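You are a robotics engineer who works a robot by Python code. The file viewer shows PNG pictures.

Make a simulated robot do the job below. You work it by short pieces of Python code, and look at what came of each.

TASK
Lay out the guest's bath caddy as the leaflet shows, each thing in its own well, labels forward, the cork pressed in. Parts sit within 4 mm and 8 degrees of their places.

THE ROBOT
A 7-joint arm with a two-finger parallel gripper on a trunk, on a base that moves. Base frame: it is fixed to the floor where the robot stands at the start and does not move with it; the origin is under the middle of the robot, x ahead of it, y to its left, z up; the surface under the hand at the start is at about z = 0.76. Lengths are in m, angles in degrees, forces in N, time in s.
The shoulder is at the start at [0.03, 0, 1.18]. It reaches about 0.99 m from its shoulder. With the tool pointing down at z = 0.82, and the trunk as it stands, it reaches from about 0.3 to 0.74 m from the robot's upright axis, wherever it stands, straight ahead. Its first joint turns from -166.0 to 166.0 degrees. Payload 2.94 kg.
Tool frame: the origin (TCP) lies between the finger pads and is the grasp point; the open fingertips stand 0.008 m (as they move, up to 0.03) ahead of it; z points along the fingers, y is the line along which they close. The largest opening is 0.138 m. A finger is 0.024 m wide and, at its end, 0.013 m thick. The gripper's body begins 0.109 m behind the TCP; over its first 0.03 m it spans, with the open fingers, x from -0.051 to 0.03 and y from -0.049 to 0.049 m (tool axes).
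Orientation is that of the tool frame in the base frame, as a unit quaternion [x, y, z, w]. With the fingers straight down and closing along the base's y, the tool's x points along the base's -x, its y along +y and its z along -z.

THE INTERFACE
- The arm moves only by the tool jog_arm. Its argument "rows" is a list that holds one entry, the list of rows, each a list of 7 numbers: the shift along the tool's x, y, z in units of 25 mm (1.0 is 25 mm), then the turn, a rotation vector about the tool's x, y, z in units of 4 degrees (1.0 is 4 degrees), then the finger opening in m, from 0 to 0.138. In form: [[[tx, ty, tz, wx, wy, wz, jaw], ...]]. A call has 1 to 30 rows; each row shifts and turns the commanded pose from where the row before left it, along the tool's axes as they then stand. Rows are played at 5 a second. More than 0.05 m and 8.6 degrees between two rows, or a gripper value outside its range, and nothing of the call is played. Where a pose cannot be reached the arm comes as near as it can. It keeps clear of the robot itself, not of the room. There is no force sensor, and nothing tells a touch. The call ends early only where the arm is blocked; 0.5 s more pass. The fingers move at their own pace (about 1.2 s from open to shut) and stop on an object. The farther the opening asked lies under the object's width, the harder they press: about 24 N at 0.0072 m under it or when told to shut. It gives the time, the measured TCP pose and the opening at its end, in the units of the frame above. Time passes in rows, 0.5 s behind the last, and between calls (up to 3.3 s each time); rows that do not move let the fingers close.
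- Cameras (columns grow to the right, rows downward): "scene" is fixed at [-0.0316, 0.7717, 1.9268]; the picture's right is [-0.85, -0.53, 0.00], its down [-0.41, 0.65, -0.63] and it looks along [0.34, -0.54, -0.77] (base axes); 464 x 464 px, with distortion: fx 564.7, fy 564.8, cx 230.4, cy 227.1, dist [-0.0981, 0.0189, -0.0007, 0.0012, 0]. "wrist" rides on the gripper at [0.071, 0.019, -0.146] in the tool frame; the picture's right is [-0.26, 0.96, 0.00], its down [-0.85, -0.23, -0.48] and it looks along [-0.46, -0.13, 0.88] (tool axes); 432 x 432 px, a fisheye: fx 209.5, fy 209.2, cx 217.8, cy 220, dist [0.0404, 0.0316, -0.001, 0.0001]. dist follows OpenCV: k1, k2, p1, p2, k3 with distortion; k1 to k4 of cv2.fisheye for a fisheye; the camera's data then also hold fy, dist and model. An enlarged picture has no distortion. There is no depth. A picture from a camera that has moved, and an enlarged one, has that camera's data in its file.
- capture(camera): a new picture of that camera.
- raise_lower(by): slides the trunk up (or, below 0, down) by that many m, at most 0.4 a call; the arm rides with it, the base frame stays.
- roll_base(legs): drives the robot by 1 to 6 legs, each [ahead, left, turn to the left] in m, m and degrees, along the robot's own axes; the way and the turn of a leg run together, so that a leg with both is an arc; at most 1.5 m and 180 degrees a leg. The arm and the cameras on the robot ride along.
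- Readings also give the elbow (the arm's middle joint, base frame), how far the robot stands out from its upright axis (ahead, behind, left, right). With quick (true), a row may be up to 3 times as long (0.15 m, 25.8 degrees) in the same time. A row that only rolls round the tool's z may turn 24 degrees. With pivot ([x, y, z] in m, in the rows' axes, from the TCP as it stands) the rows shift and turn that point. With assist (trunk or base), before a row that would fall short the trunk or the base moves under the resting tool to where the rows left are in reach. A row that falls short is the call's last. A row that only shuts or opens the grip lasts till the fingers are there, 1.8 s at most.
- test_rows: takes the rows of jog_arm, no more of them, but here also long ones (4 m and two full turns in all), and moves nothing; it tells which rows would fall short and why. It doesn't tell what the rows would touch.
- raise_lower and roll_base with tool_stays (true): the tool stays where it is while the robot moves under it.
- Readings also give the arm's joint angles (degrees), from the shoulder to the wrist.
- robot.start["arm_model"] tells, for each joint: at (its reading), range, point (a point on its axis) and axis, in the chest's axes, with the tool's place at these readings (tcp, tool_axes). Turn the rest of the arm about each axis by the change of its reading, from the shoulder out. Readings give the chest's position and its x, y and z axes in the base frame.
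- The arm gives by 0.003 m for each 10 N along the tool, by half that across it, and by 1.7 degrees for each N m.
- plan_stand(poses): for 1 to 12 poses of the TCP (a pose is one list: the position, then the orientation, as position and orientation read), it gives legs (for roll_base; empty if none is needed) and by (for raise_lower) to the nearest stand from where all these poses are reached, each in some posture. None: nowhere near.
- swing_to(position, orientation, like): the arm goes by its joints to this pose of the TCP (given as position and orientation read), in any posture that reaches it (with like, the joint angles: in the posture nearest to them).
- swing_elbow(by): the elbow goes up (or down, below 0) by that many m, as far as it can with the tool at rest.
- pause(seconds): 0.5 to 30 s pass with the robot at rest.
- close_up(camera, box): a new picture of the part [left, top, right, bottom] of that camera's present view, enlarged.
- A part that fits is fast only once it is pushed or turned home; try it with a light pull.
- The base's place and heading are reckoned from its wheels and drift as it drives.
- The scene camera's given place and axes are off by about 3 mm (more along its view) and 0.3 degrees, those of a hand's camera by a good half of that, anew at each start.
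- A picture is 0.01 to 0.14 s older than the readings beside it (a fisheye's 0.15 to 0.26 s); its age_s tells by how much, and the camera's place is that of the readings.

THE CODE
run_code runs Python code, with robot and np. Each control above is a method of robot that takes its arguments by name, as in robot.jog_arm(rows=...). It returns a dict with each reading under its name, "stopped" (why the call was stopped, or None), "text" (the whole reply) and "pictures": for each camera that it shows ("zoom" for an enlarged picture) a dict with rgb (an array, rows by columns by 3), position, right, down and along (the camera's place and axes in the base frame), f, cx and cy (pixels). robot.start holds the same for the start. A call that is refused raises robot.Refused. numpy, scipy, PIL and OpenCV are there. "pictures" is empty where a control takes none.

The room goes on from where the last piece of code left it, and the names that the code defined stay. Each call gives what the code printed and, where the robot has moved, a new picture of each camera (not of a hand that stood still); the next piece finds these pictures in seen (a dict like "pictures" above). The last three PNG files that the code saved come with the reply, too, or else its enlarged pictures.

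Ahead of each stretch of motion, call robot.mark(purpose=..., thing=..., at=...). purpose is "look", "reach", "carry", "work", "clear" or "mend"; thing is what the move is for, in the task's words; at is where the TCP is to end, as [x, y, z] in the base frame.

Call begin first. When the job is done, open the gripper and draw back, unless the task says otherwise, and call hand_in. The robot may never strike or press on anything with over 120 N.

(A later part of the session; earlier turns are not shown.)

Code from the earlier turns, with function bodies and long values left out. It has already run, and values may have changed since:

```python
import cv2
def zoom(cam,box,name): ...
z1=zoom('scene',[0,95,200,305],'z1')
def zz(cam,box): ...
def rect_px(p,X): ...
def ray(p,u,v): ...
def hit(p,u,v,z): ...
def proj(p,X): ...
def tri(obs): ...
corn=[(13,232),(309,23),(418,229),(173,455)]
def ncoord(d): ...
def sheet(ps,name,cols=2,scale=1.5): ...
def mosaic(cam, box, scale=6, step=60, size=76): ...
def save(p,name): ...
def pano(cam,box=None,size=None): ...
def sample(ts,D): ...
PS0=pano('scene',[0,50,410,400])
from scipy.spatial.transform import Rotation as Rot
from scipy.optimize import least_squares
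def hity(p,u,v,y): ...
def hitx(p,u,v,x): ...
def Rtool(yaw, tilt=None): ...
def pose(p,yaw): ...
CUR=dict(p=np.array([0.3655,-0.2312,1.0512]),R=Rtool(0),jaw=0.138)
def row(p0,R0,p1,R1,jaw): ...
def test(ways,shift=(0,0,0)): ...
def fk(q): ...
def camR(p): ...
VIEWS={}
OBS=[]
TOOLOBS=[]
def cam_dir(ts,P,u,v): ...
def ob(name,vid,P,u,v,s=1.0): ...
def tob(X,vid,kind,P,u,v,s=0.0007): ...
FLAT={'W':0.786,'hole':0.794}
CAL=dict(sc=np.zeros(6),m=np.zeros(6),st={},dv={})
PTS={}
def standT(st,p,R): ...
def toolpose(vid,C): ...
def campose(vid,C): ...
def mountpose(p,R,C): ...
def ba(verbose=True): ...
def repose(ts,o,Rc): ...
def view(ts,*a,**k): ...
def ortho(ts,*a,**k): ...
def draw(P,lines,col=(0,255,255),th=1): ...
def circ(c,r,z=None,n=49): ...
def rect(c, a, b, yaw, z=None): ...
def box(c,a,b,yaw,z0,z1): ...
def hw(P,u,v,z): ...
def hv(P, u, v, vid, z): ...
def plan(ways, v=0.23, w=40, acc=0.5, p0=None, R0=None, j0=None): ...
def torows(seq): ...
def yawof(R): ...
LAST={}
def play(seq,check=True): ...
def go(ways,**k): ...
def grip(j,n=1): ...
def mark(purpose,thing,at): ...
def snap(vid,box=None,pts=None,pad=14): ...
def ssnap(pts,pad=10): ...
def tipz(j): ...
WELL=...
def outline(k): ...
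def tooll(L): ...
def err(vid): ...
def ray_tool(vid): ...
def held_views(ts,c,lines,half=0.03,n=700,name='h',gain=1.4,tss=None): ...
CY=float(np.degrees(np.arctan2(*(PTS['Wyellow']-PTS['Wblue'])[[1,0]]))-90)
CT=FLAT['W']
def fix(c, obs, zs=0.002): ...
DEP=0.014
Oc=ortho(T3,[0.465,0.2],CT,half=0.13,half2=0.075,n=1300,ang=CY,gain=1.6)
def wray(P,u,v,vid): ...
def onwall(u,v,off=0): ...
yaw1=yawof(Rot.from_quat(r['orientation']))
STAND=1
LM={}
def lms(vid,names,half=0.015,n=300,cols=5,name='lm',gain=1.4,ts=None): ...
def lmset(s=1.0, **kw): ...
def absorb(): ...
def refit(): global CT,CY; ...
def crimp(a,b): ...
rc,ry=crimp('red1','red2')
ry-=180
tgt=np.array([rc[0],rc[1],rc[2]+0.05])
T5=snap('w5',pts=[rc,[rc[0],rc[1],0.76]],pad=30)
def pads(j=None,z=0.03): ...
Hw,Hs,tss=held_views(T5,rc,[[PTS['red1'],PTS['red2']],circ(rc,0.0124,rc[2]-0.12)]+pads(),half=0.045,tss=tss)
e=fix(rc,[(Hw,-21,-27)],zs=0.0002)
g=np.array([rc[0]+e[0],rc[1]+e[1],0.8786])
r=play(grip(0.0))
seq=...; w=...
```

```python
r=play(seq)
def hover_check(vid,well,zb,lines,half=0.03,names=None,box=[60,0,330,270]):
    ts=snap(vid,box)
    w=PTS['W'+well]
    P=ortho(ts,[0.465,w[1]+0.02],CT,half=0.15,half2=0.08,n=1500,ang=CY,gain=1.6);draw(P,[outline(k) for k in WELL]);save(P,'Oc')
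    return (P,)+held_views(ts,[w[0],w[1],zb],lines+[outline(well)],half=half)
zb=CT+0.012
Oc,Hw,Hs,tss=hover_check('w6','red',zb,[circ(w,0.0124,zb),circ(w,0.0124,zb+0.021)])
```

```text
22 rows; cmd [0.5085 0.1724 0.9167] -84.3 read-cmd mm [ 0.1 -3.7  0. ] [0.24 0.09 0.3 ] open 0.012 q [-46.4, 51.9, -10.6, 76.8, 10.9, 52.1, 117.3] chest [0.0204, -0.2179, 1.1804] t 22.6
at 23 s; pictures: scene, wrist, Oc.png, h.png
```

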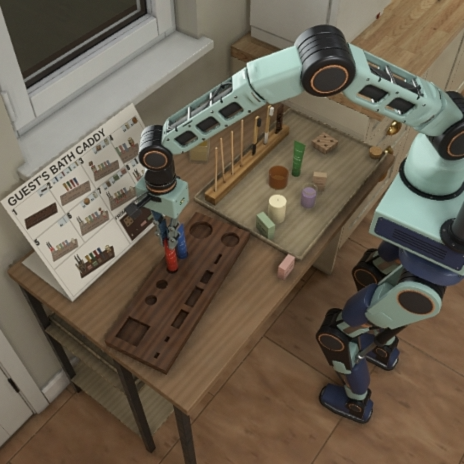

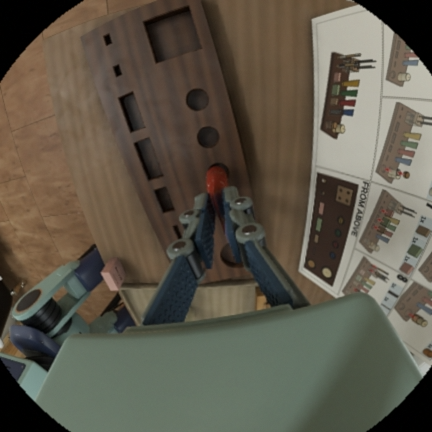

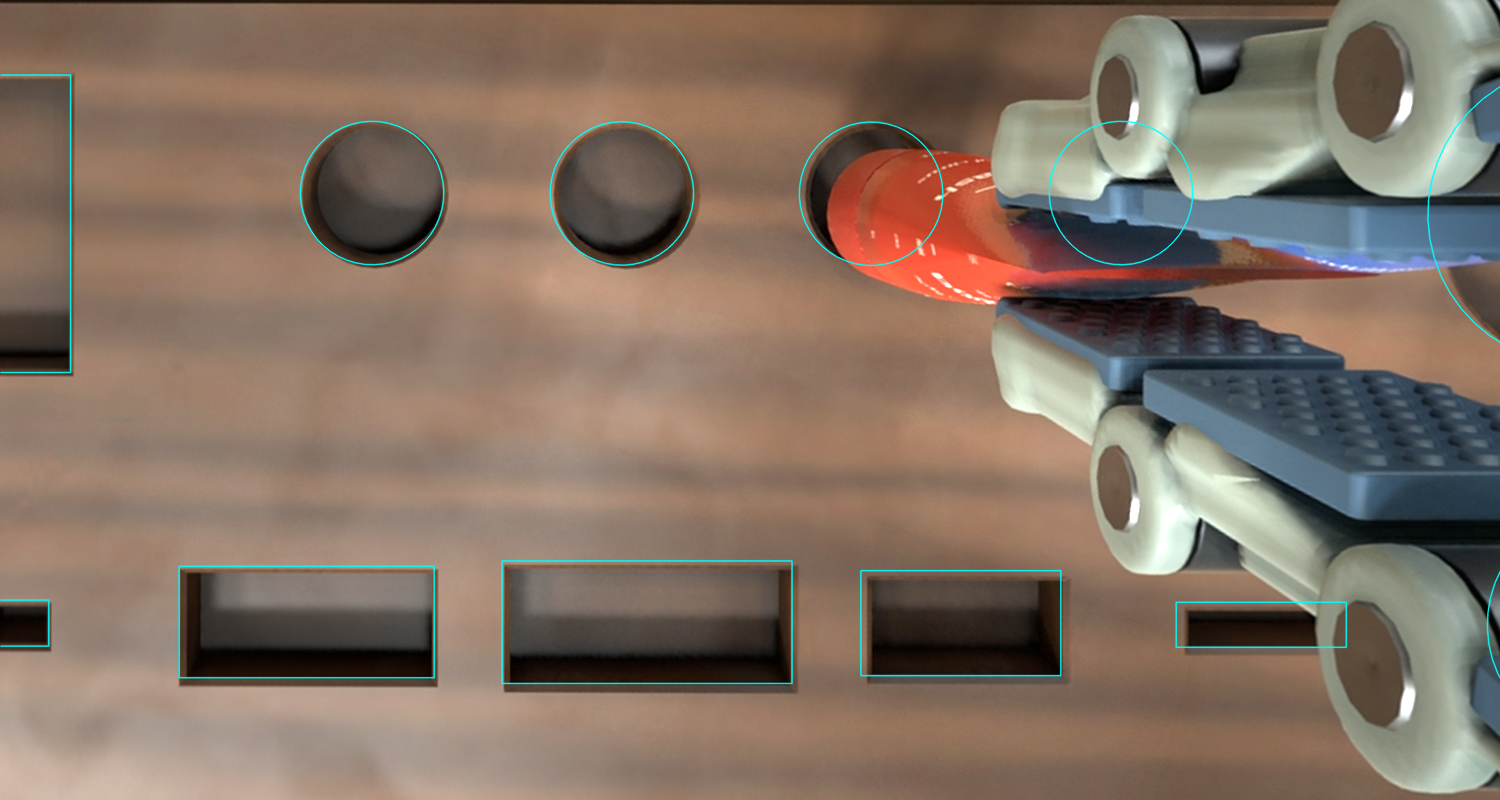

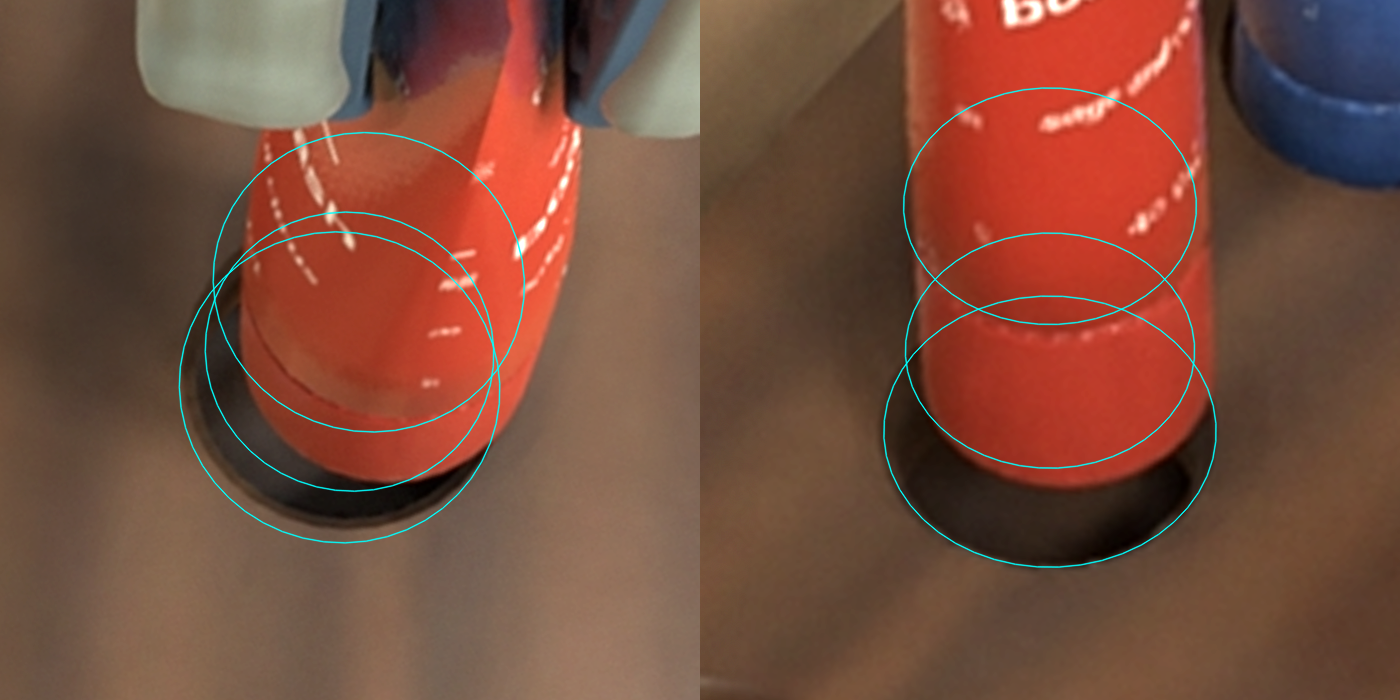

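```python
for k,v in dict(yellow=(375,195),green=(625.5,196),pink=(308.5,627),gsoap=(650.5,627.5),cotton=(968,629)).items(): ob('W'+k,'w6',Oc,*v,s=0.8)
def lower(c,obs,floor,thing,extra=0.001,v=0.04,zs=0.0015):
    e=fix(c,obs,zs);drop=c[2]+e[2]-floor+extra
    p1=CUR['p']-[e[0],e[1],0.004];p2=CUR['p']-[e[0],e[1],drop]
    mark('carry',thing,p2)
    return go([(p1,None,None,0.003,0.025),(p2,None,None,0,v)])
r=lower(np.array([w[0],w[1],zb]),[(Hw,33,6),(Hs,19,20)],CT-DEP,'red tube')
def seat_check(vid,well,lines,half=0.03,dz=0.01):
    w=PTS['W'+well];ts=snap(vid,pts=[[w[0],w[1],CT],CUR['p']],pad=30)
    return held_views(ts,[w[0],w[1],CT+dz],lines+[outline(well)],half=half,n=500)
_=seat_check('w7','red',[circ(w,0.0124,CT-DEP+0.021)])
```

```text
offset mm [-2.77  0.41  0.18]
5 rows; cmd [0.5112 0.172  0.8895] -84.3 read-cmd mm [-0.4 -1.3  1.9] [0.16 0.01 0.3 ] open 0.012 q [-46.1, 54.6, -10.4, 75.9, 11.2, 50.3, 117.1] chest [0.0201, -0.218, 1.1804] t 23.9
at 24 s; pictures: scene, wrist, h.png
```

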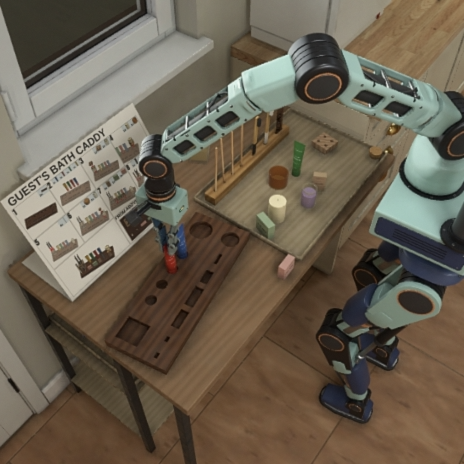

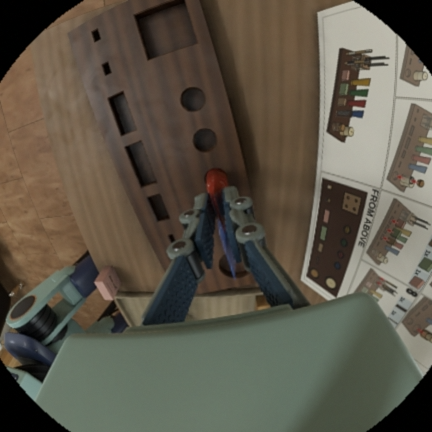

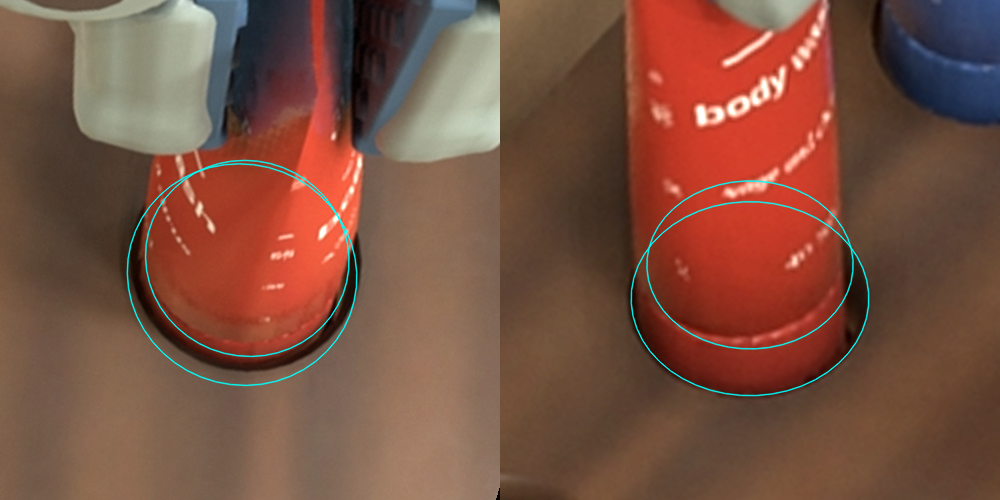

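```python
def release_to(thing,j,rise,ways,nthing,nat,j2=None,hold=1):
    p=CUR['p'].copy()
    mark('clear',thing,p+[0,0,rise])
    first=plan([(p+[0,0,rise],None,j,0.035)]+ways,j0=j)
    # the fingers open at rest, then the hand rises and goes on in one stroke
    k=next(i for i,s in enumerate(first) if s[0][2]>p[2]+rise*0.6)
    play(grip(j,hold))
    mark('reach',nthing,nat)
    return play(first)
gc,gy=crimp('gt1','gt2')
tgt=gc+[0,0,0.05]
r=release_to('red tube',0.035,0.085,[([gc[0]+0.005,gc[1]+0.03,0.985],gy,0.04,0.05),(tgt,gy,0.04)],'green tube',gc)
T8=snap('w8',pts=[gc,[gc[0],gc[1],0.76]],pad=30)
Hw,Hs,tss=held_views(T8,gc,[[PTS['gt1'],PTS['gt2']],circ(gc,0.0124,gc[2]-0.12)]+pads(),half=0.045)
```

```text
[ 0.4138 -0.2989  0.886 ] -2.4033799191833105
1 rows; cmd [0.5112 0.172  0.8895] -84.3 read-cmd mm [-0.5 -2.3 -0.1] [0.16 0.01 0.3 ] open 0.0349 q [-46.1, 54.7, -10.4, 75.9, 11.2, 50.2, 117.0] chest [0.0204, -0.2178, 1.1804] t 24.7
16 rows; cmd [ 0.4138 -0.2989  0.936 ] -2.4 read-cmd mm [-1.2 -1.2  1. ] [ 0.34 -0.01  0.34] open 0.0401 q [12.0, 22.9, -1.4, 127.9, 1.5, 29.3, -12.4] chest [0.0203, -0.2179, 1.1804] t 28.3
at 28 s; pictures: scene, wrist, h.png
```

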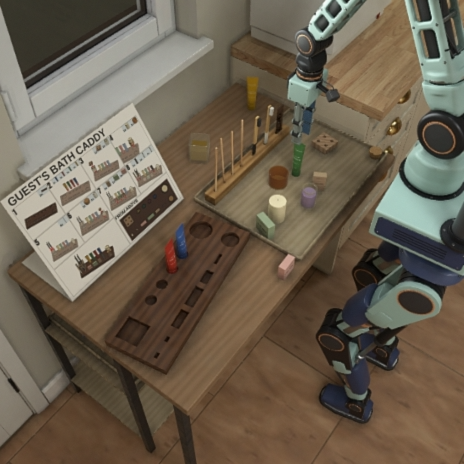

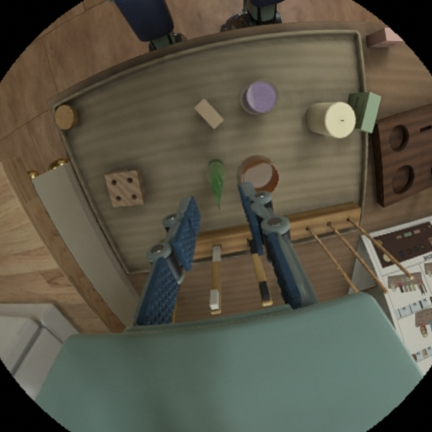

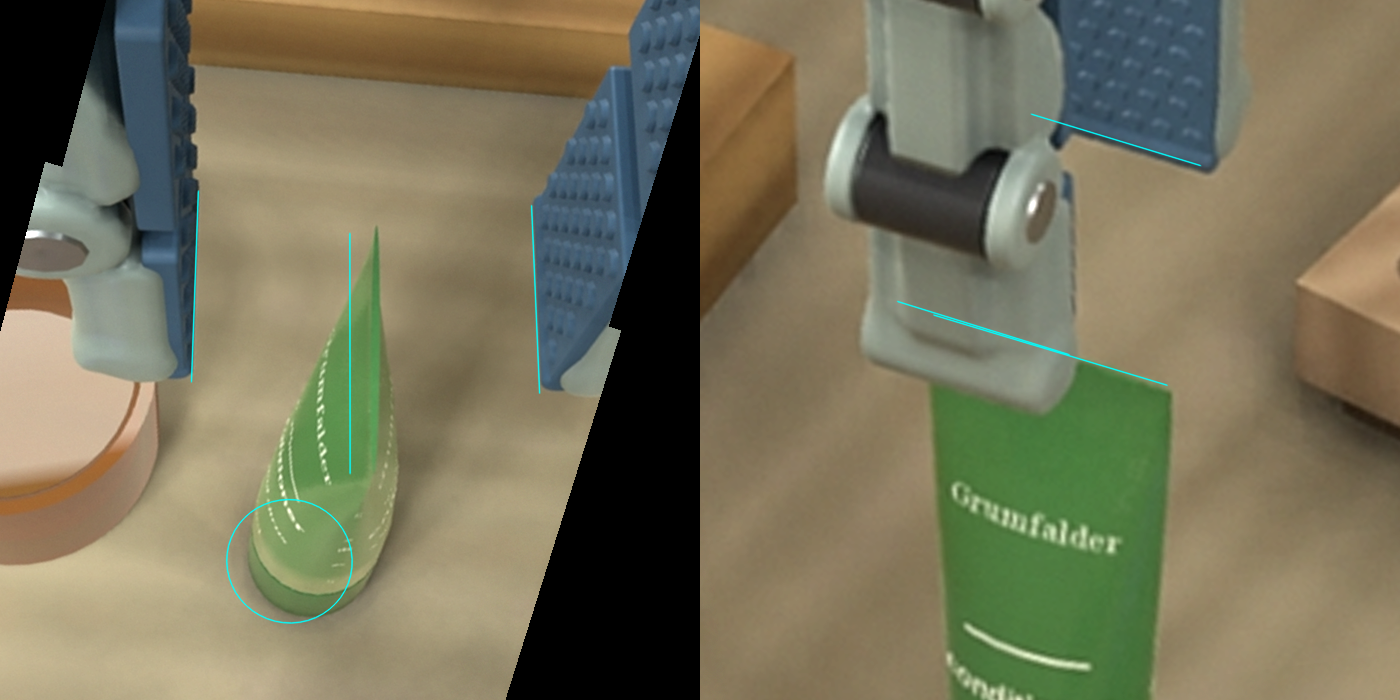

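```python
Hw0=Hw
r=robot.pause(seconds=1.0);print(r['position'],r['orientation'],r['joint angles'],r['clock'])
T8=snap('w8',[40,20,420,330])
P=view(T8,gc,0.045,700,up=-CUR['R'].apply([1,0,0]));P['rgb']=np.clip(P['rgb']*1.4,0,255).astype('u1');draw(P,[[PTS['gt1'],PTS['gt2']],circ(gc,0.0124,gc[2]-0.12)]+pads());Hw=P
a=cv2.cvtColor(Hw0['rgb'],cv2.COLOR_RGB2GRAY).astype('f4')[250:620,240:420];b=cv2.cvtColor(Hw['rgb'],cv2.COLOR_RGB2GRAY).astype('f4')[250:620,240:420]
print(cv2.phaseCorrelate(a,b));save(Hw,'h1')
lms('w8',['wick','gs1','gs2','gs3','gs4','reedtop1','reedtop2','reedtop3','cb1','cb2','cb3','cb4','cap1','cap2','cap3','cap4','WcBR','WcFR','hole1','hole2'])
```

```text
[0.4127, -0.2999, 0.9374] [0.019, 1.0, 0.001, 0.0] [11.8, 22.8, -1.5, 127.9, 1.4, 29.2, -12.1] 29.3
((-0.6998444735436067, 2.0845763575908336), 0.008690852186414931)
at 29 s; pictures: scene, wrist, h1.png, lm.png
```

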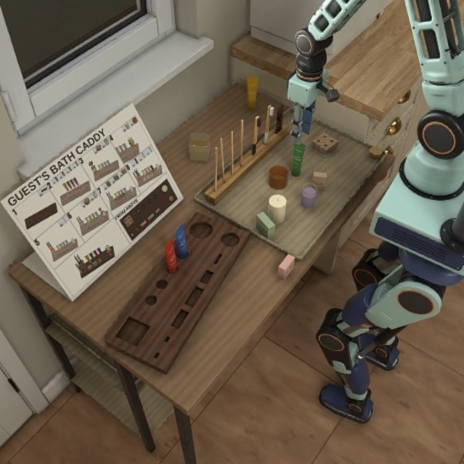

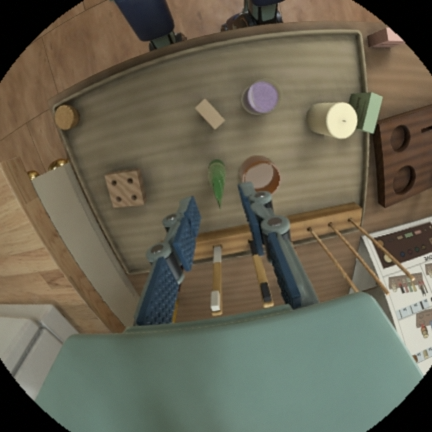

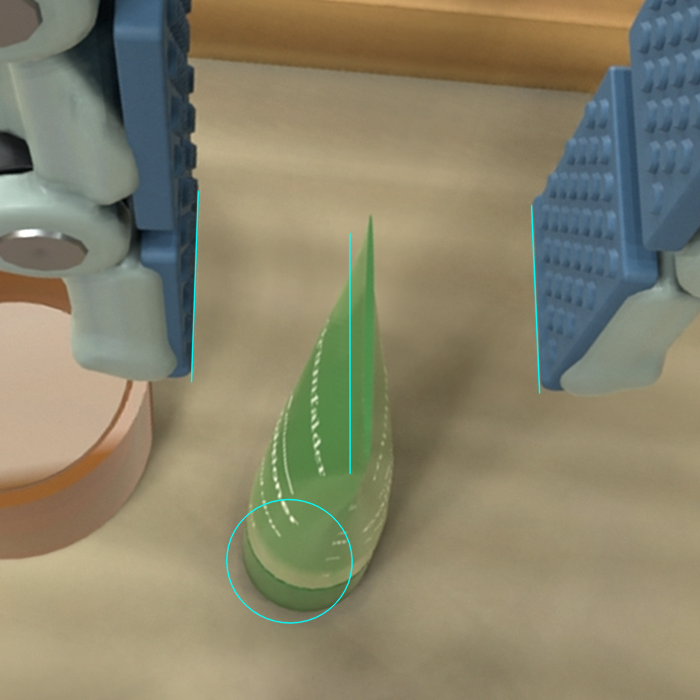

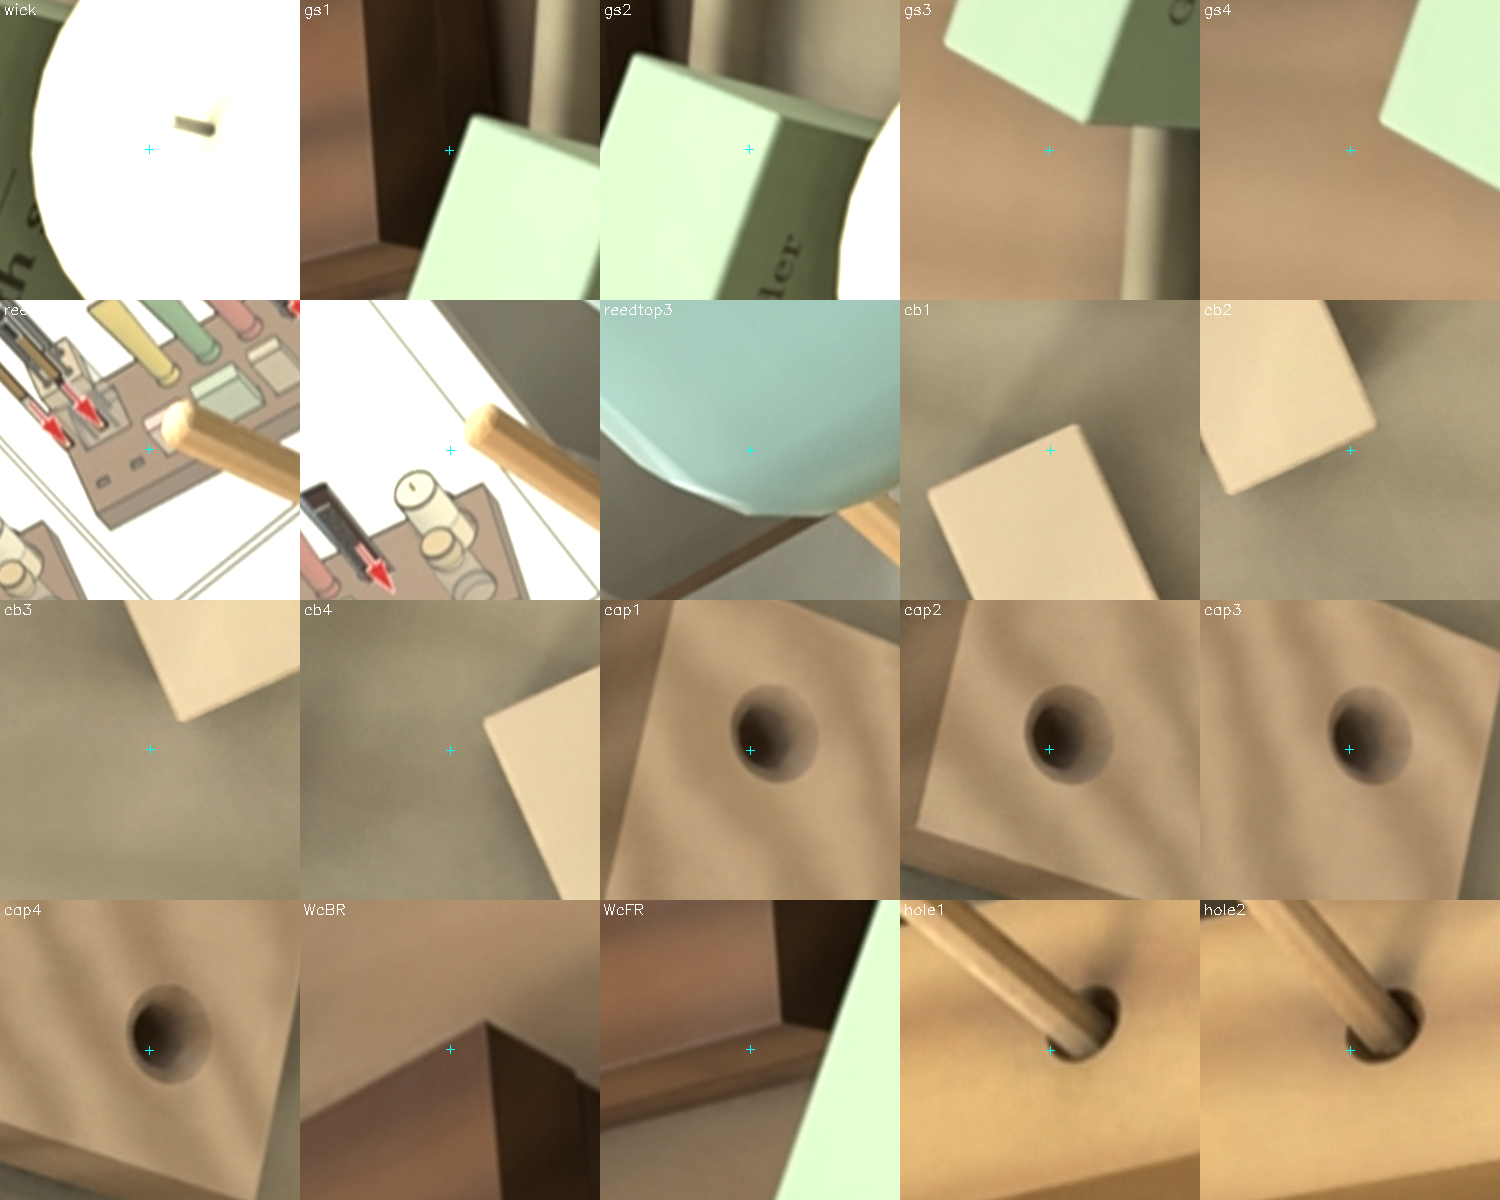

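```python
lmset(wick=(177,121),gs1=(472,114),gs2=(781,115),gs3=(1087,123),gs4=(1379,119),reedtop1=(176,424),reedtop2=(478,427),cb1=(1077,424),cb2=(1377,425),cb3=(181,722),cb4=(483,720),cap1=(775,733),cap2=(1069,735),cap3=(1370,736),cap4=(169,1034),WcBR=(485,1021),WcFR=(781,1023),hole1=(1083,1024),hole2=(1385,1026))
ob('gt1','w8',Hw,371,215)
for k in('w1','w2','w3','w4','w5','w6','w7'): VIEWS[k]['loose']=2.5
VIEWS['w3']['loose']=1.5
def standT(st,p,R):
    if st is None: return p,R
    Q=Rot.from_rotvec([st[4],st[5],st[2]]);c=np.array([0.45,0,0.9])
    return Q.apply(p-c)+c+np.array([st[0],st[1],st[3]]),Q*R
def ba(verbose=True):
    vids=[k for k in VIEWS if any(o[1]==k for o in OBS+TOOLOBS)];sts=sorted(set(VIEWS[k]['stand'] for k in vids)-{0})
    names=sorted(set(o[0] for o in OBS));byn={n:[o for o in OBS if o[0]==n] for n in names}
    flat=lambda n:next((k for k in FLAT if n.startswith(k)),None)
    names=[n for n in names if len(byn[n])>1 or flat(n)];fk_=list(FLAT)
    allv=vids+['s'];ol=[o for n in names for o in byn[n]]
    oi=np.array([names.index(o[0]) for o in ol]);ov=np.array([allv.index(o[1]) for o in ol]);od=np.array([o[2] for o in ol]);osg=np.array([o[3]*(0.0005 if o[1]=='s' else 0.0004) for o in ol])
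    fl=[(i,flat(n)) for i,n in enumerate(names) if flat(n)];fi=np.array([i for i,_ in fl])
    def unpack(x):
        C=dict(sc=x[:6],m=x[6:12],st={},dv={});i=12
        for s in sts: C['st'][s]=x[i:i+6];i+=6
        for k in vids: C['dv'][k]=x[i:i+6];i+=6
        C['z']=dict(zip(fk_,x[i:]));return C
    def res(x,out=None):
        C=unpack(x);cp={k:campose(k,C) for k in allv}
        Oo=np.array([cp[k][0] for k in allv])[ov];dw=np.einsum('nij,nj->ni',np.array([cp[k][1] for k in allv])[ov],od)
        M=(np.eye(3)-dw[:,:,None]*dw[:,None,:])/osg[:,None,None];MM=M/osg[:,None,None]
        Am=np.zeros((len(names),3,3));b=np.zeros((len(names),3));np.add.at(Am,oi,MM);np.add.at(b,oi,np.einsum('nij,nj->ni',MM,Oo))
        zf=np.array([C['z'][f] for _,f in fl]);Am[fi,2,2]+=1e8;b[fi,2]+=1e8*zf
        X=np.linalg.solve(Am,b[...,None])[...,0];e=np.einsum('nij,nj->ni',M,X[oi]-Oo);r=[e.ravel(),(X[fi,2]-zf)*1e4]
        if out is not None:
            for i,n in enumerate(names): out[n]=(X[i],{allv[v]:round(float(np.linalg.norm(k)),1) for v,k in zip(ov[oi==i],e[oi==i])})
        for Xt,vid,kind,d,s in TOOLOBS:
            p,R=toolpose(vid,C);o,Rc=cp['s' if kind=='s' else vid];r.append(np.cross(p+R.apply(Xt)-o,Rc@d)/s)
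        r+=[C['sc'][:3]/0.004,C['sc'][3:]/np.radians(0.3),C['m'][:3]/0.002,C['m'][3:]/np.radians(0.2)]
        for s in sts: r.append(C['st'][s]/np.array([0.02,0.02,0.02,0.002,0.005,0.005]))
        for k in vids: r.append(C['dv'][k]/np.array([0.0006]*3+[np.radians(0.1)]*3)/VIEWS[k].get('loose',1))
        return np.concatenate(r)
    x0=np.concatenate([CAL['sc'],CAL['m']]+[CAL['st'].get(s,np.zeros(6)) for s in sts]+[CAL['dv'].get(k,np.zeros(6)) for k in vids]+[[FLAT[k] for k in fk_]])
    sol=least_squares(res,x0,loss='soft_l1',f_scale=2.5,x_scale=0.001,max_nfev=25)
    out={};res(sol.x,out);C=unpack(sol.x)
    CAL['sc']=C['sc'];CAL['m']=C['m'];CAL['st'].update(C['st']);CAL['dv'].update(C['dv']);FLAT.update(C['z'])
    PTS.update({k:v[0] for k,v in out.items()})
    print('cost',round(sol.cost,1),'scene',C['sc'][:3]*1e3,np.degrees(C['sc'][3:]),'mount',C['m'][:3]*1e3,np.degrees(C['m'][3:]))
    for s in sts: print('stand',s,C['st'][s][[0,1,3]]*1e3,np.degrees(C['st'][s][[4,5,2]]))
    for k in (vids if verbose else vids[-3:]): print(k,np.round(C['dv'][k][:3]*1e3,2),np.round(np.degrees(C['dv'][k][3:]),2))
    for k,v in out.items():
        if max(v[1].values())>2.5: print(k,v[0],v[1])
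    for k in VIEWS: repose(VIEWS[k]['ts'],*campose(k,CAL))
    repose(PS0,*campose('s',CAL))
CAL['st'][1]=np.zeros(6)
def absorb():
    st=CAL['st'].get(STAND)
    if st is None: return
    CUR['p'],CUR['R']=standT(st,CUR['p'],CUR['R'])
    for v in VIEWS.values():
        if v['stand']==STAND: v['p'],v['R']=standT(st,v['p'],v['R'])
    CAL['st'][STAND]=np.zeros(6)
ba(True);absorb();refit();print(CUR['p'],CUR['R'].as_euler('xyz',degrees=True))
gc,gy=crimp('gt1','gt2')
```

```text
cost 48.4 scene [-1.9538  2.3498 -0.9529] [-0.135   0.3079  0.0397] mount [1.9726 0.1685 0.7912] [0.0057 0.0652 0.0787]
stand 1 [-1.7251  2.061   0.4432] [ 0.0212 -0.0047  0.0452]
w0 [ 0.31  0.09 -0.52] [-0.04  0.04 -0.1 ]
w1 [ 0.12 -2.14 -0.51] [-0.16 -0.14  0.1 ]
w2 [-0.8   0.91  1.74] [-0.01  0.15 -0.  ]
w3 [-0.34  0.04  0.7 ] [ 0.03  0.05 -0.01]
w4 [ 1.47 -2.01 -0.74] [-0.02  0.   -0.03]
w5 [ 0.29  1.52 -0.71] [ 0.04 -0.01  0.  ]
w6 [ 1.37 -1.05 -1.47] [-0.04 -0.15  0.01]
w8 [-0.5   0.22  0.51] [ 0.05 -0.02  0.06]
cost 48.4 scene [-1.9653  2.3231 -0.9436] [-0.1343  0.3069  0.0398] mount [1.9735 0.1735 0.7948] [0.0072 0.0645 0.079 ]
stand 1 [-0.0067  0.0056  0.0825] [ 0.0071 -0.0014  0.0009]
w5 [ 0.29  1.52 -0.71] [ 0.04 -0.01  0.  ]
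w6 [ 1.38 -1.06 -1.53] [-0.05 -0.15  0.  ]
w8 [-0.5   0.22  0.49] [ 0.05 -0.02  0.06]
CY 5.796302191517 CT 0.7848718123444635
[ 0.4123 -0.2969  0.9364] [179.9715   0.0049 177.6427]
[ 0.4143 -0.2994  0.886 ] -2.688460960788148
at 29 s; pictures: none, as the robot has not moved
```

```python
def settle(t=0.5):
    r=robot.pause(seconds=t);LAST.update(r);return r
g=gc-err('w8')*[0.5,0.5,0]
mark('reach','green tube',g)
r=go([(g+[0,0,0.03],gy,0.035,0.01),(g,gy,0.035,0,0.1)])
r=play(grip(0.0))
assert 0.005<r['opening']<0.02
w=PTS['Wgreen'];h=np.array([w[0],w[1],CT+0.12+0.012])
mark('carry','green tube',h-[0,0,0.026])
go([(g+[0,0,0.1],None,None,0.05),([0.452,0.2,0.985],CY-90,None,0.04),([h[0],h[1],0.965],CY-90,None,0.025),(h,None,None,0,0.12)]);settle()
zb=CT+0.012
Oc,Hw,Hs,tss=hover_check('w9','green',zb,[circ(w,0.0124,zb),circ(w,0.0124,zb+0.021)])
```

```text
4 rows; cmd [ 0.4145 -0.2995  0.886 ] -2.69 read-cmd mm [ 2.2 -3.5  0.4] [ 0.11 -0.    0.05] open 0.0347 q [12.4, 31.1, -1.2, 127.2, 1.9, 21.8, -12.4] chest [0.0204, -0.2179, 1.1804] t 30.6
1 rows; cmd [ 0.4145 -0.2995  0.886 ] -2.69 read-cmd mm [ 2.2 -3.5  0.3] [ 0.11 -0.    0.05] open 0.0114 q [12.4, 31.1, -1.2, 127.2, 1.9, 21.7, -12.4] chest [0.0204, -0.2179, 1.1804] t 31.3
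18 rows; cmd [0.5031 0.2224 0.9169] -84.2 read-cmd mm [ 0.8 -2.3 -0.3] [ 0.01 -0.16  0.2 ] open 0.0114 q [-48.8, 56.2, -9.0, 67.5, 8.8, 56.7, 123.1] chest [0.0205, -0.2177, 1.1804] t 35.3
at 36 s; pictures: scene, wrist, Oc.png, h.png
```

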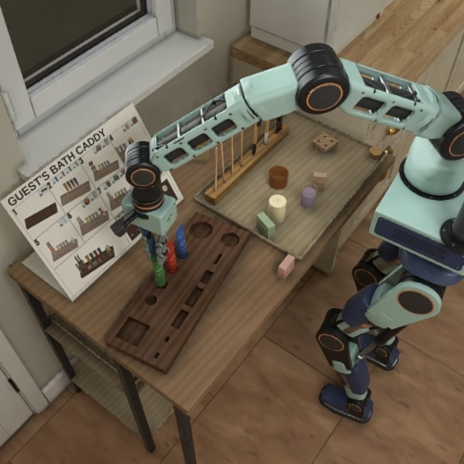

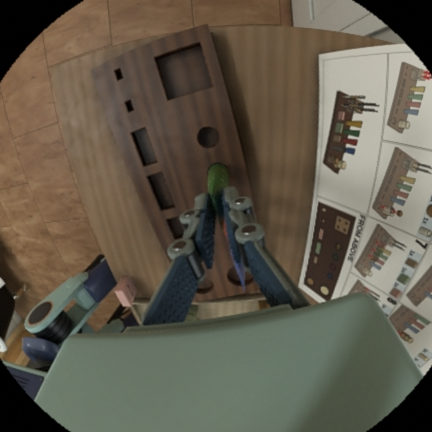

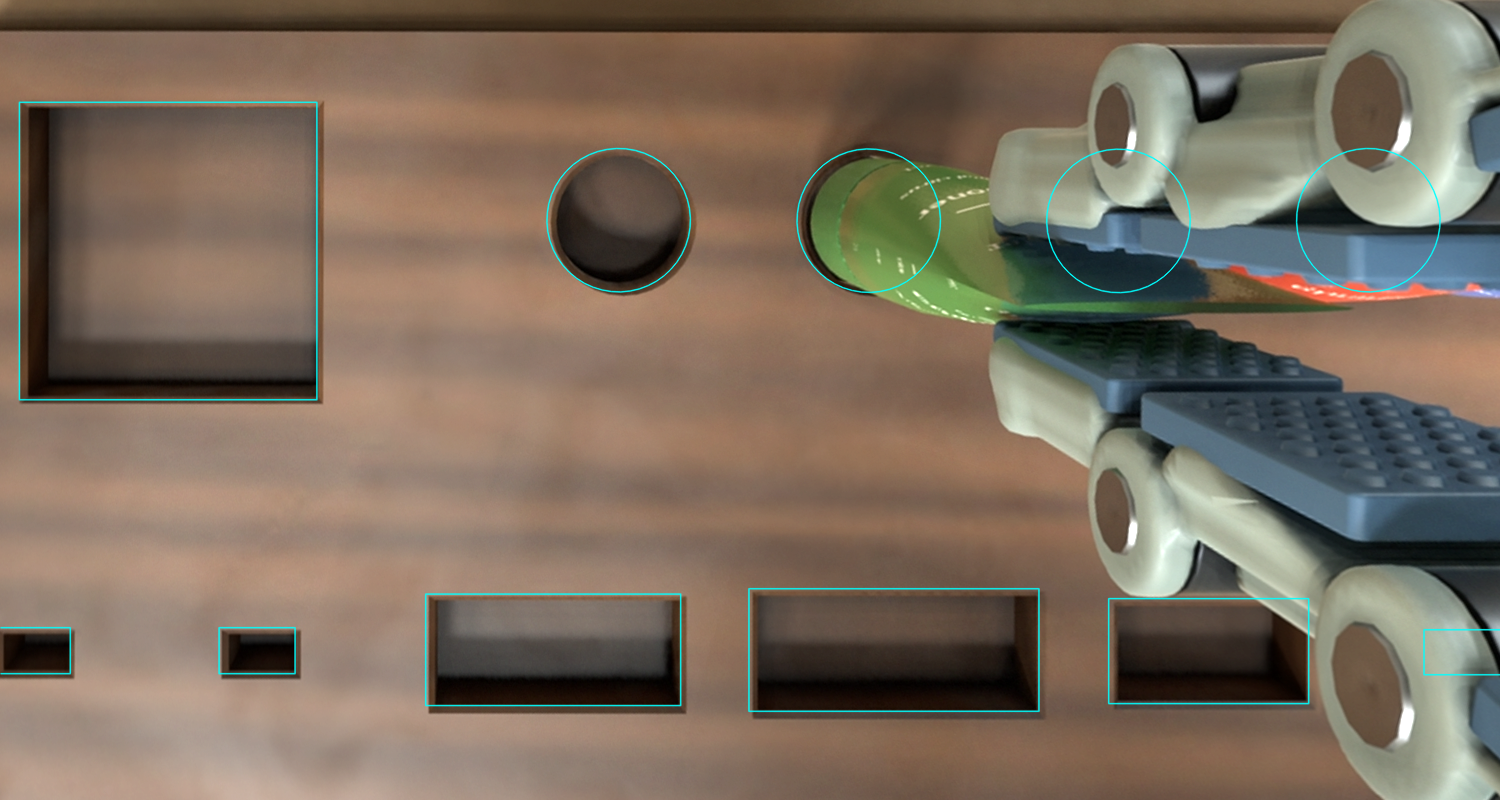

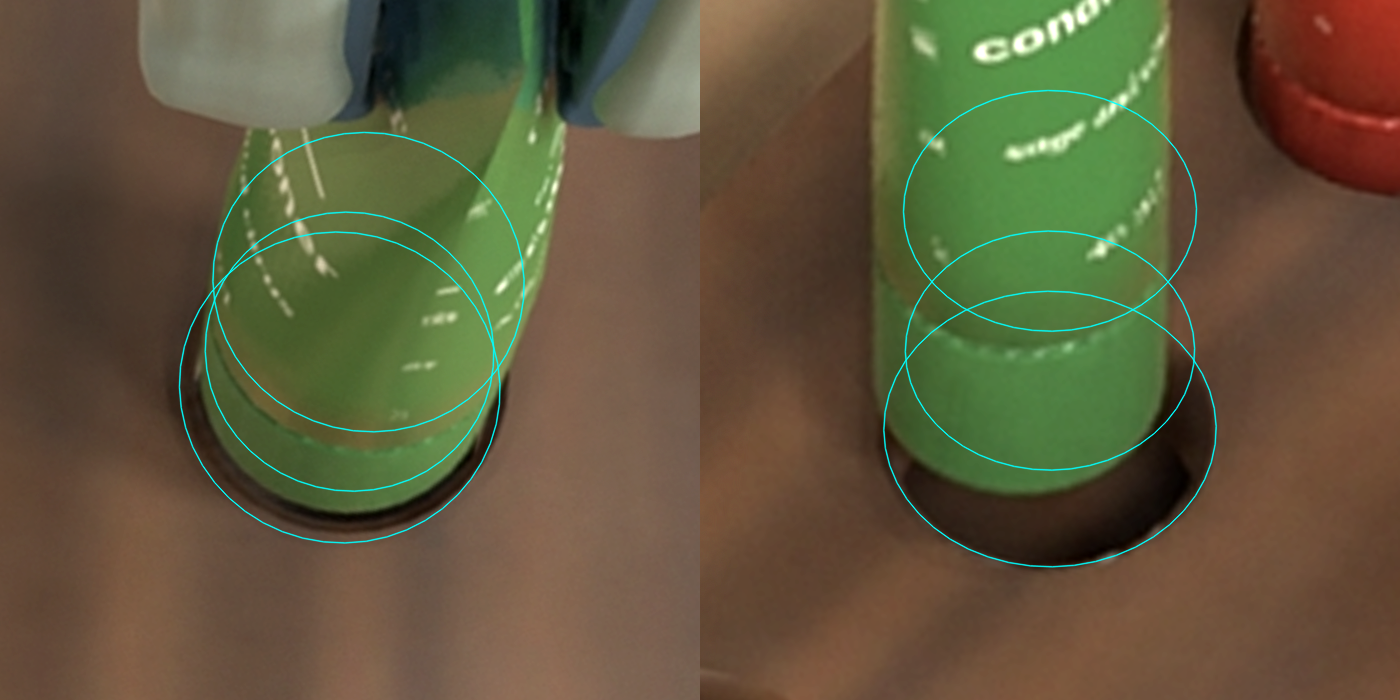

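```python
for k,v in dict(yellow=(622.5,223),diff=(173,253),pink=(558,655),gsoap=(899,656),black=(261,655)).items(): ob('W'+k,'w9',Oc,*v,s=0.8)
r=lower(np.array([w[0],w[1],zb]),[(Hw,-9,29),(Hs,-29,23)],CT-DEP,'green tube');settle()
_=seat_check('w10','green',[circ(w,0.0124,CT-DEP+0.021)])
```

```text
offset mm [ 0.52  2.71 -0.84]
5 rows; cmd [0.5026 0.2196 0.8907] -84.2 read-cmd mm [ 0.1 -4.1  1.7] [ 0.25 -0.07  0.37] open 0.0114 q [-48.3, 58.1, -8.7, 68.3, 9.2, 54.1, 122.4] chest [0.02, -0.2181, 1.1805] t 36.9
at 37 s; pictures: scene, wrist, h.png
```

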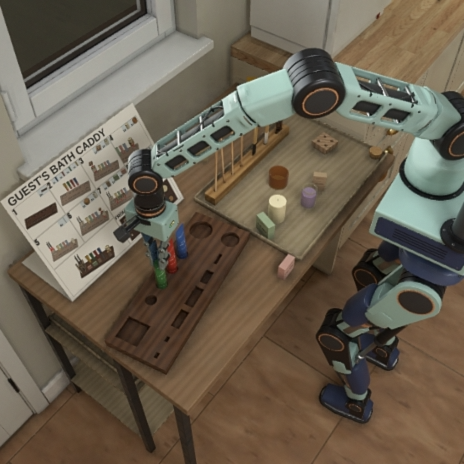

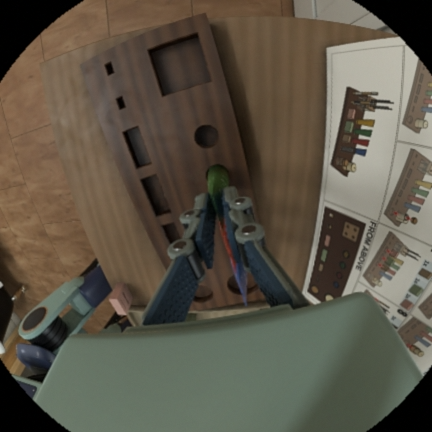

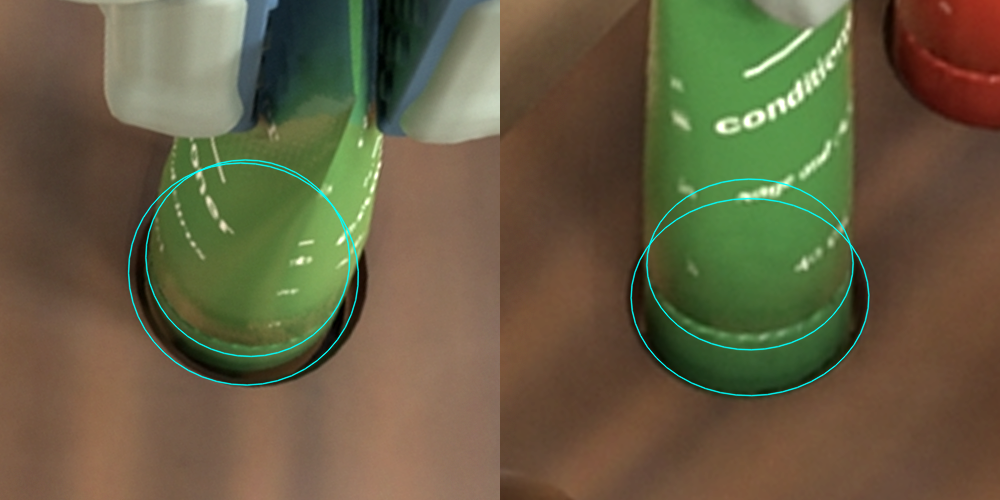

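```python
yc,yy=crimp('yel1','yel2');yy-=180
tgt=yc+[0,0,0.05]
r=release_to('green tube',0.035,0.115,[([0.585,-0.1,1.02],-115,0.04,0.05),([yc[0]-0.005,yc[1]+0.02,1.0],yy,0.04,0.05),(tgt,yy,0.04)],'yellow tube',yc);settle()
T=snap('w11',pts=[yc,[yc[0],yc[1],0.76]],pad=30)
Hw,Hs,tss=held_views(T,yc,[[PTS['yel1'],PTS['yel2']],circ(yc,0.0124,yc[2]-0.12)]+pads(),half=0.045)
```

```text
[ 0.6784 -0.4914  0.8789] 29.736875433772436
1 rows; cmd [0.5026 0.2196 0.8907] -84.2 read-cmd mm [ 2.5 -3.8 -0.7] [ 0.25 -0.07  0.2 ] open 0.035 q [-48.3, 58.3, -8.7, 68.3, 9.3, 53.8, 122.4] chest [0.0204, -0.2178, 1.1804] t 38.2
22 rows; cmd [ 0.6784 -0.4914  0.9289] -150.26 read-cmd mm [ 6.2 -2.   2.7] [-0.25  0.05  0.17] open 0.0404 q [15.5, 70.1, -24.8, 40.0, 24.2, 73.1, 118.4] chest [0.0202, -0.2178, 1.1803] t 43.1
at 44 s; pictures: scene, wrist, h.png
```

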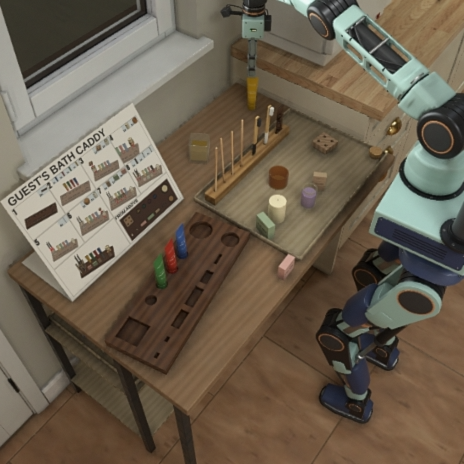

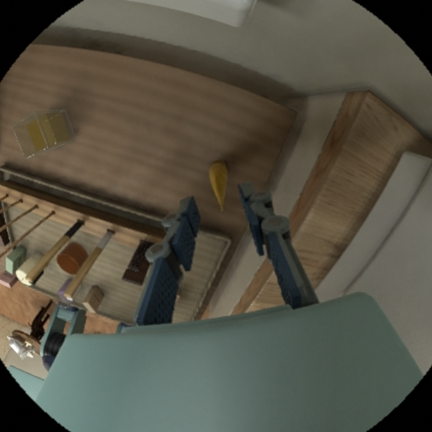

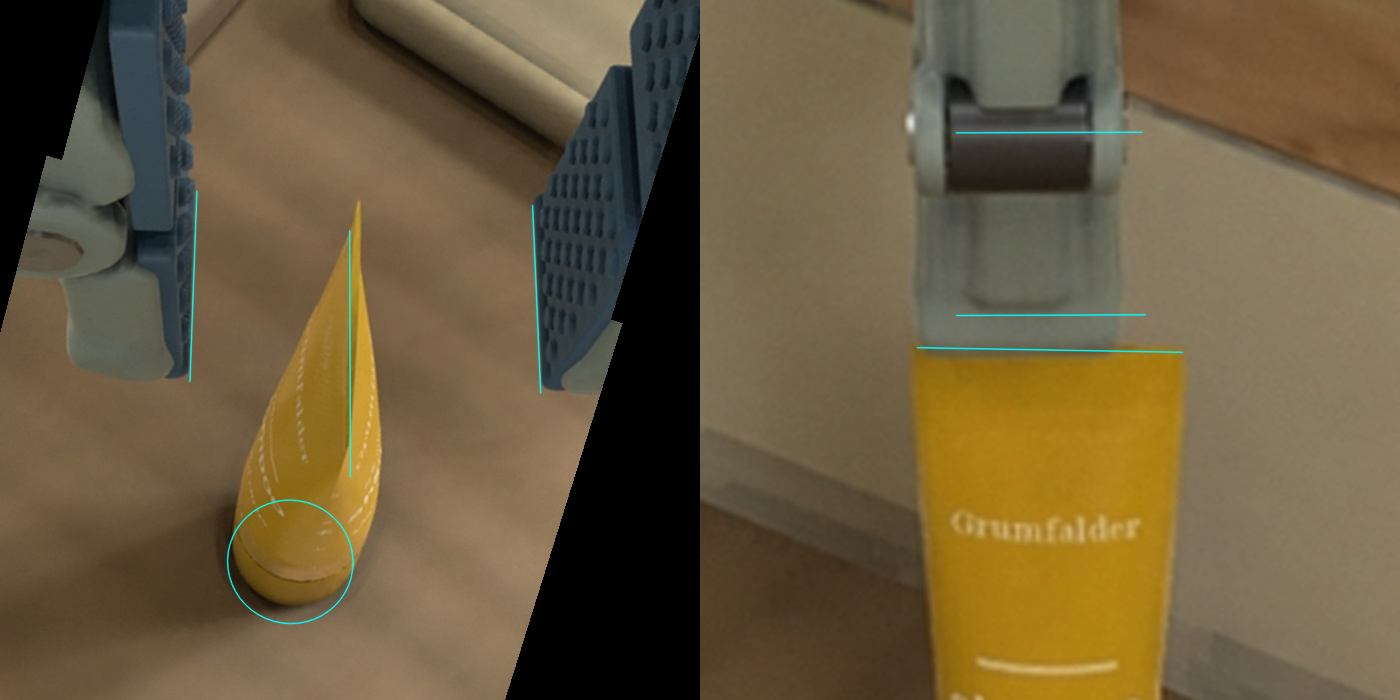

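```python
ob('yel2','w11',Hw,359,201);ob('yel1','w11',Hw,351,450)
e=fix(yc,[(Hw,5,-28)],zs=0.0002)
g=np.array([yc[0]+e[0],yc[1]+e[1],0.8789]);d0=g-CUR['p']
for k in('w8','w9','w11'): VIEWS[k]['loose']=1.5
refit()
g=CUR['p']+d0
yy2=yawof(CUR['R'])-1.0
mark('reach','yellow tube',g)
r=go([(g+[0,0,0.03],yy2,0.035,0.01),(g,yy2,0.035,0,0.1)]);settle()
r=play(grip(0.0))
assert 0.005<r['opening']<0.02
w=PTS['Wyellow'];h=np.array([w[0],w[1],CT+0.12+0.012])
mark('carry','yellow tube',h-[0,0,0.026])
go([(g+[-0.003,0.01,0.12],None,None,0.05),([0.655,-0.22,1.03],-128,None,0.06),([0.625,-0.06,1.04],-112,None,0.06),([0.55,0.10,1.04],-98,None,0.06),([h[0],h[1],1.035],CY-90,None,0.025),(h,None,None,0,0.15)]);settle()
zb=CT+0.012
Oc,Hw,Hs,tss=hover_check('w12','yellow',zb,[circ(w,0.0124,zb),circ(w,0.0124,zb+0.021)])
```

```text
offset mm [-3.7  -1.37  0.  ]
cost 51.0 scene [-1.2851  2.403  -1.1354] [-0.1373  0.3112  0.0033] mount [1.9983 0.2108 0.7173] [0.0181 0.0773 0.1265]
stand 1 [ 0.6842  0.3295 -0.5292] [ 0.0254 -0.0189  0.0543]
w8 [-1.55  0.    1.17] [ 0.05 -0.02  0.03]
w9 [ 0.21  0.34 -0.23] [ 0.03 -0.04  0.02]
w11 [ 0.88  0.73 -0.39] [ 0.02 -0.02  0.  ]
CY 5.754508122737107 CT 0.7850841052914148
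4 rows; cmd [ 0.6759 -0.4922  0.8782] -151.21 read-cmd mm [ 3.9 -4.   2. ] [-0.22 -0.06  0.28] open 0.0351 q [15.7, 73.5, -24.2, 41.6, 24.8, 68.3, 118.5] chest [0.0203, -0.2178, 1.1803] t 44.7
1 rows; cmd [ 0.6759 -0.4922  0.8782] -151.21 read-cmd mm [ 3.9 -4.3  1.8] [-0.22 -0.06  0.28] open 0.0114 q [15.7, 73.5, -24.2, 41.6, 24.8, 68.2, 118.4] chest [0.0204, -0.2179, 1.1803] t 46.0
26 rows; cmd [0.4982 0.272  0.9171] -84.25 read-cmd mm [-2.5 -1.7 -0.8] [ 0.25 -0.07  0.16] open 0.0114 q [-51.7, 61.8, -9.5, 56.1, 9.6, 62.6, 127.0] chest [0.0204, -0.2177, 1.1803] t 51.6
at 52 s; pictures: scene, wrist, Oc.png, h.png
```

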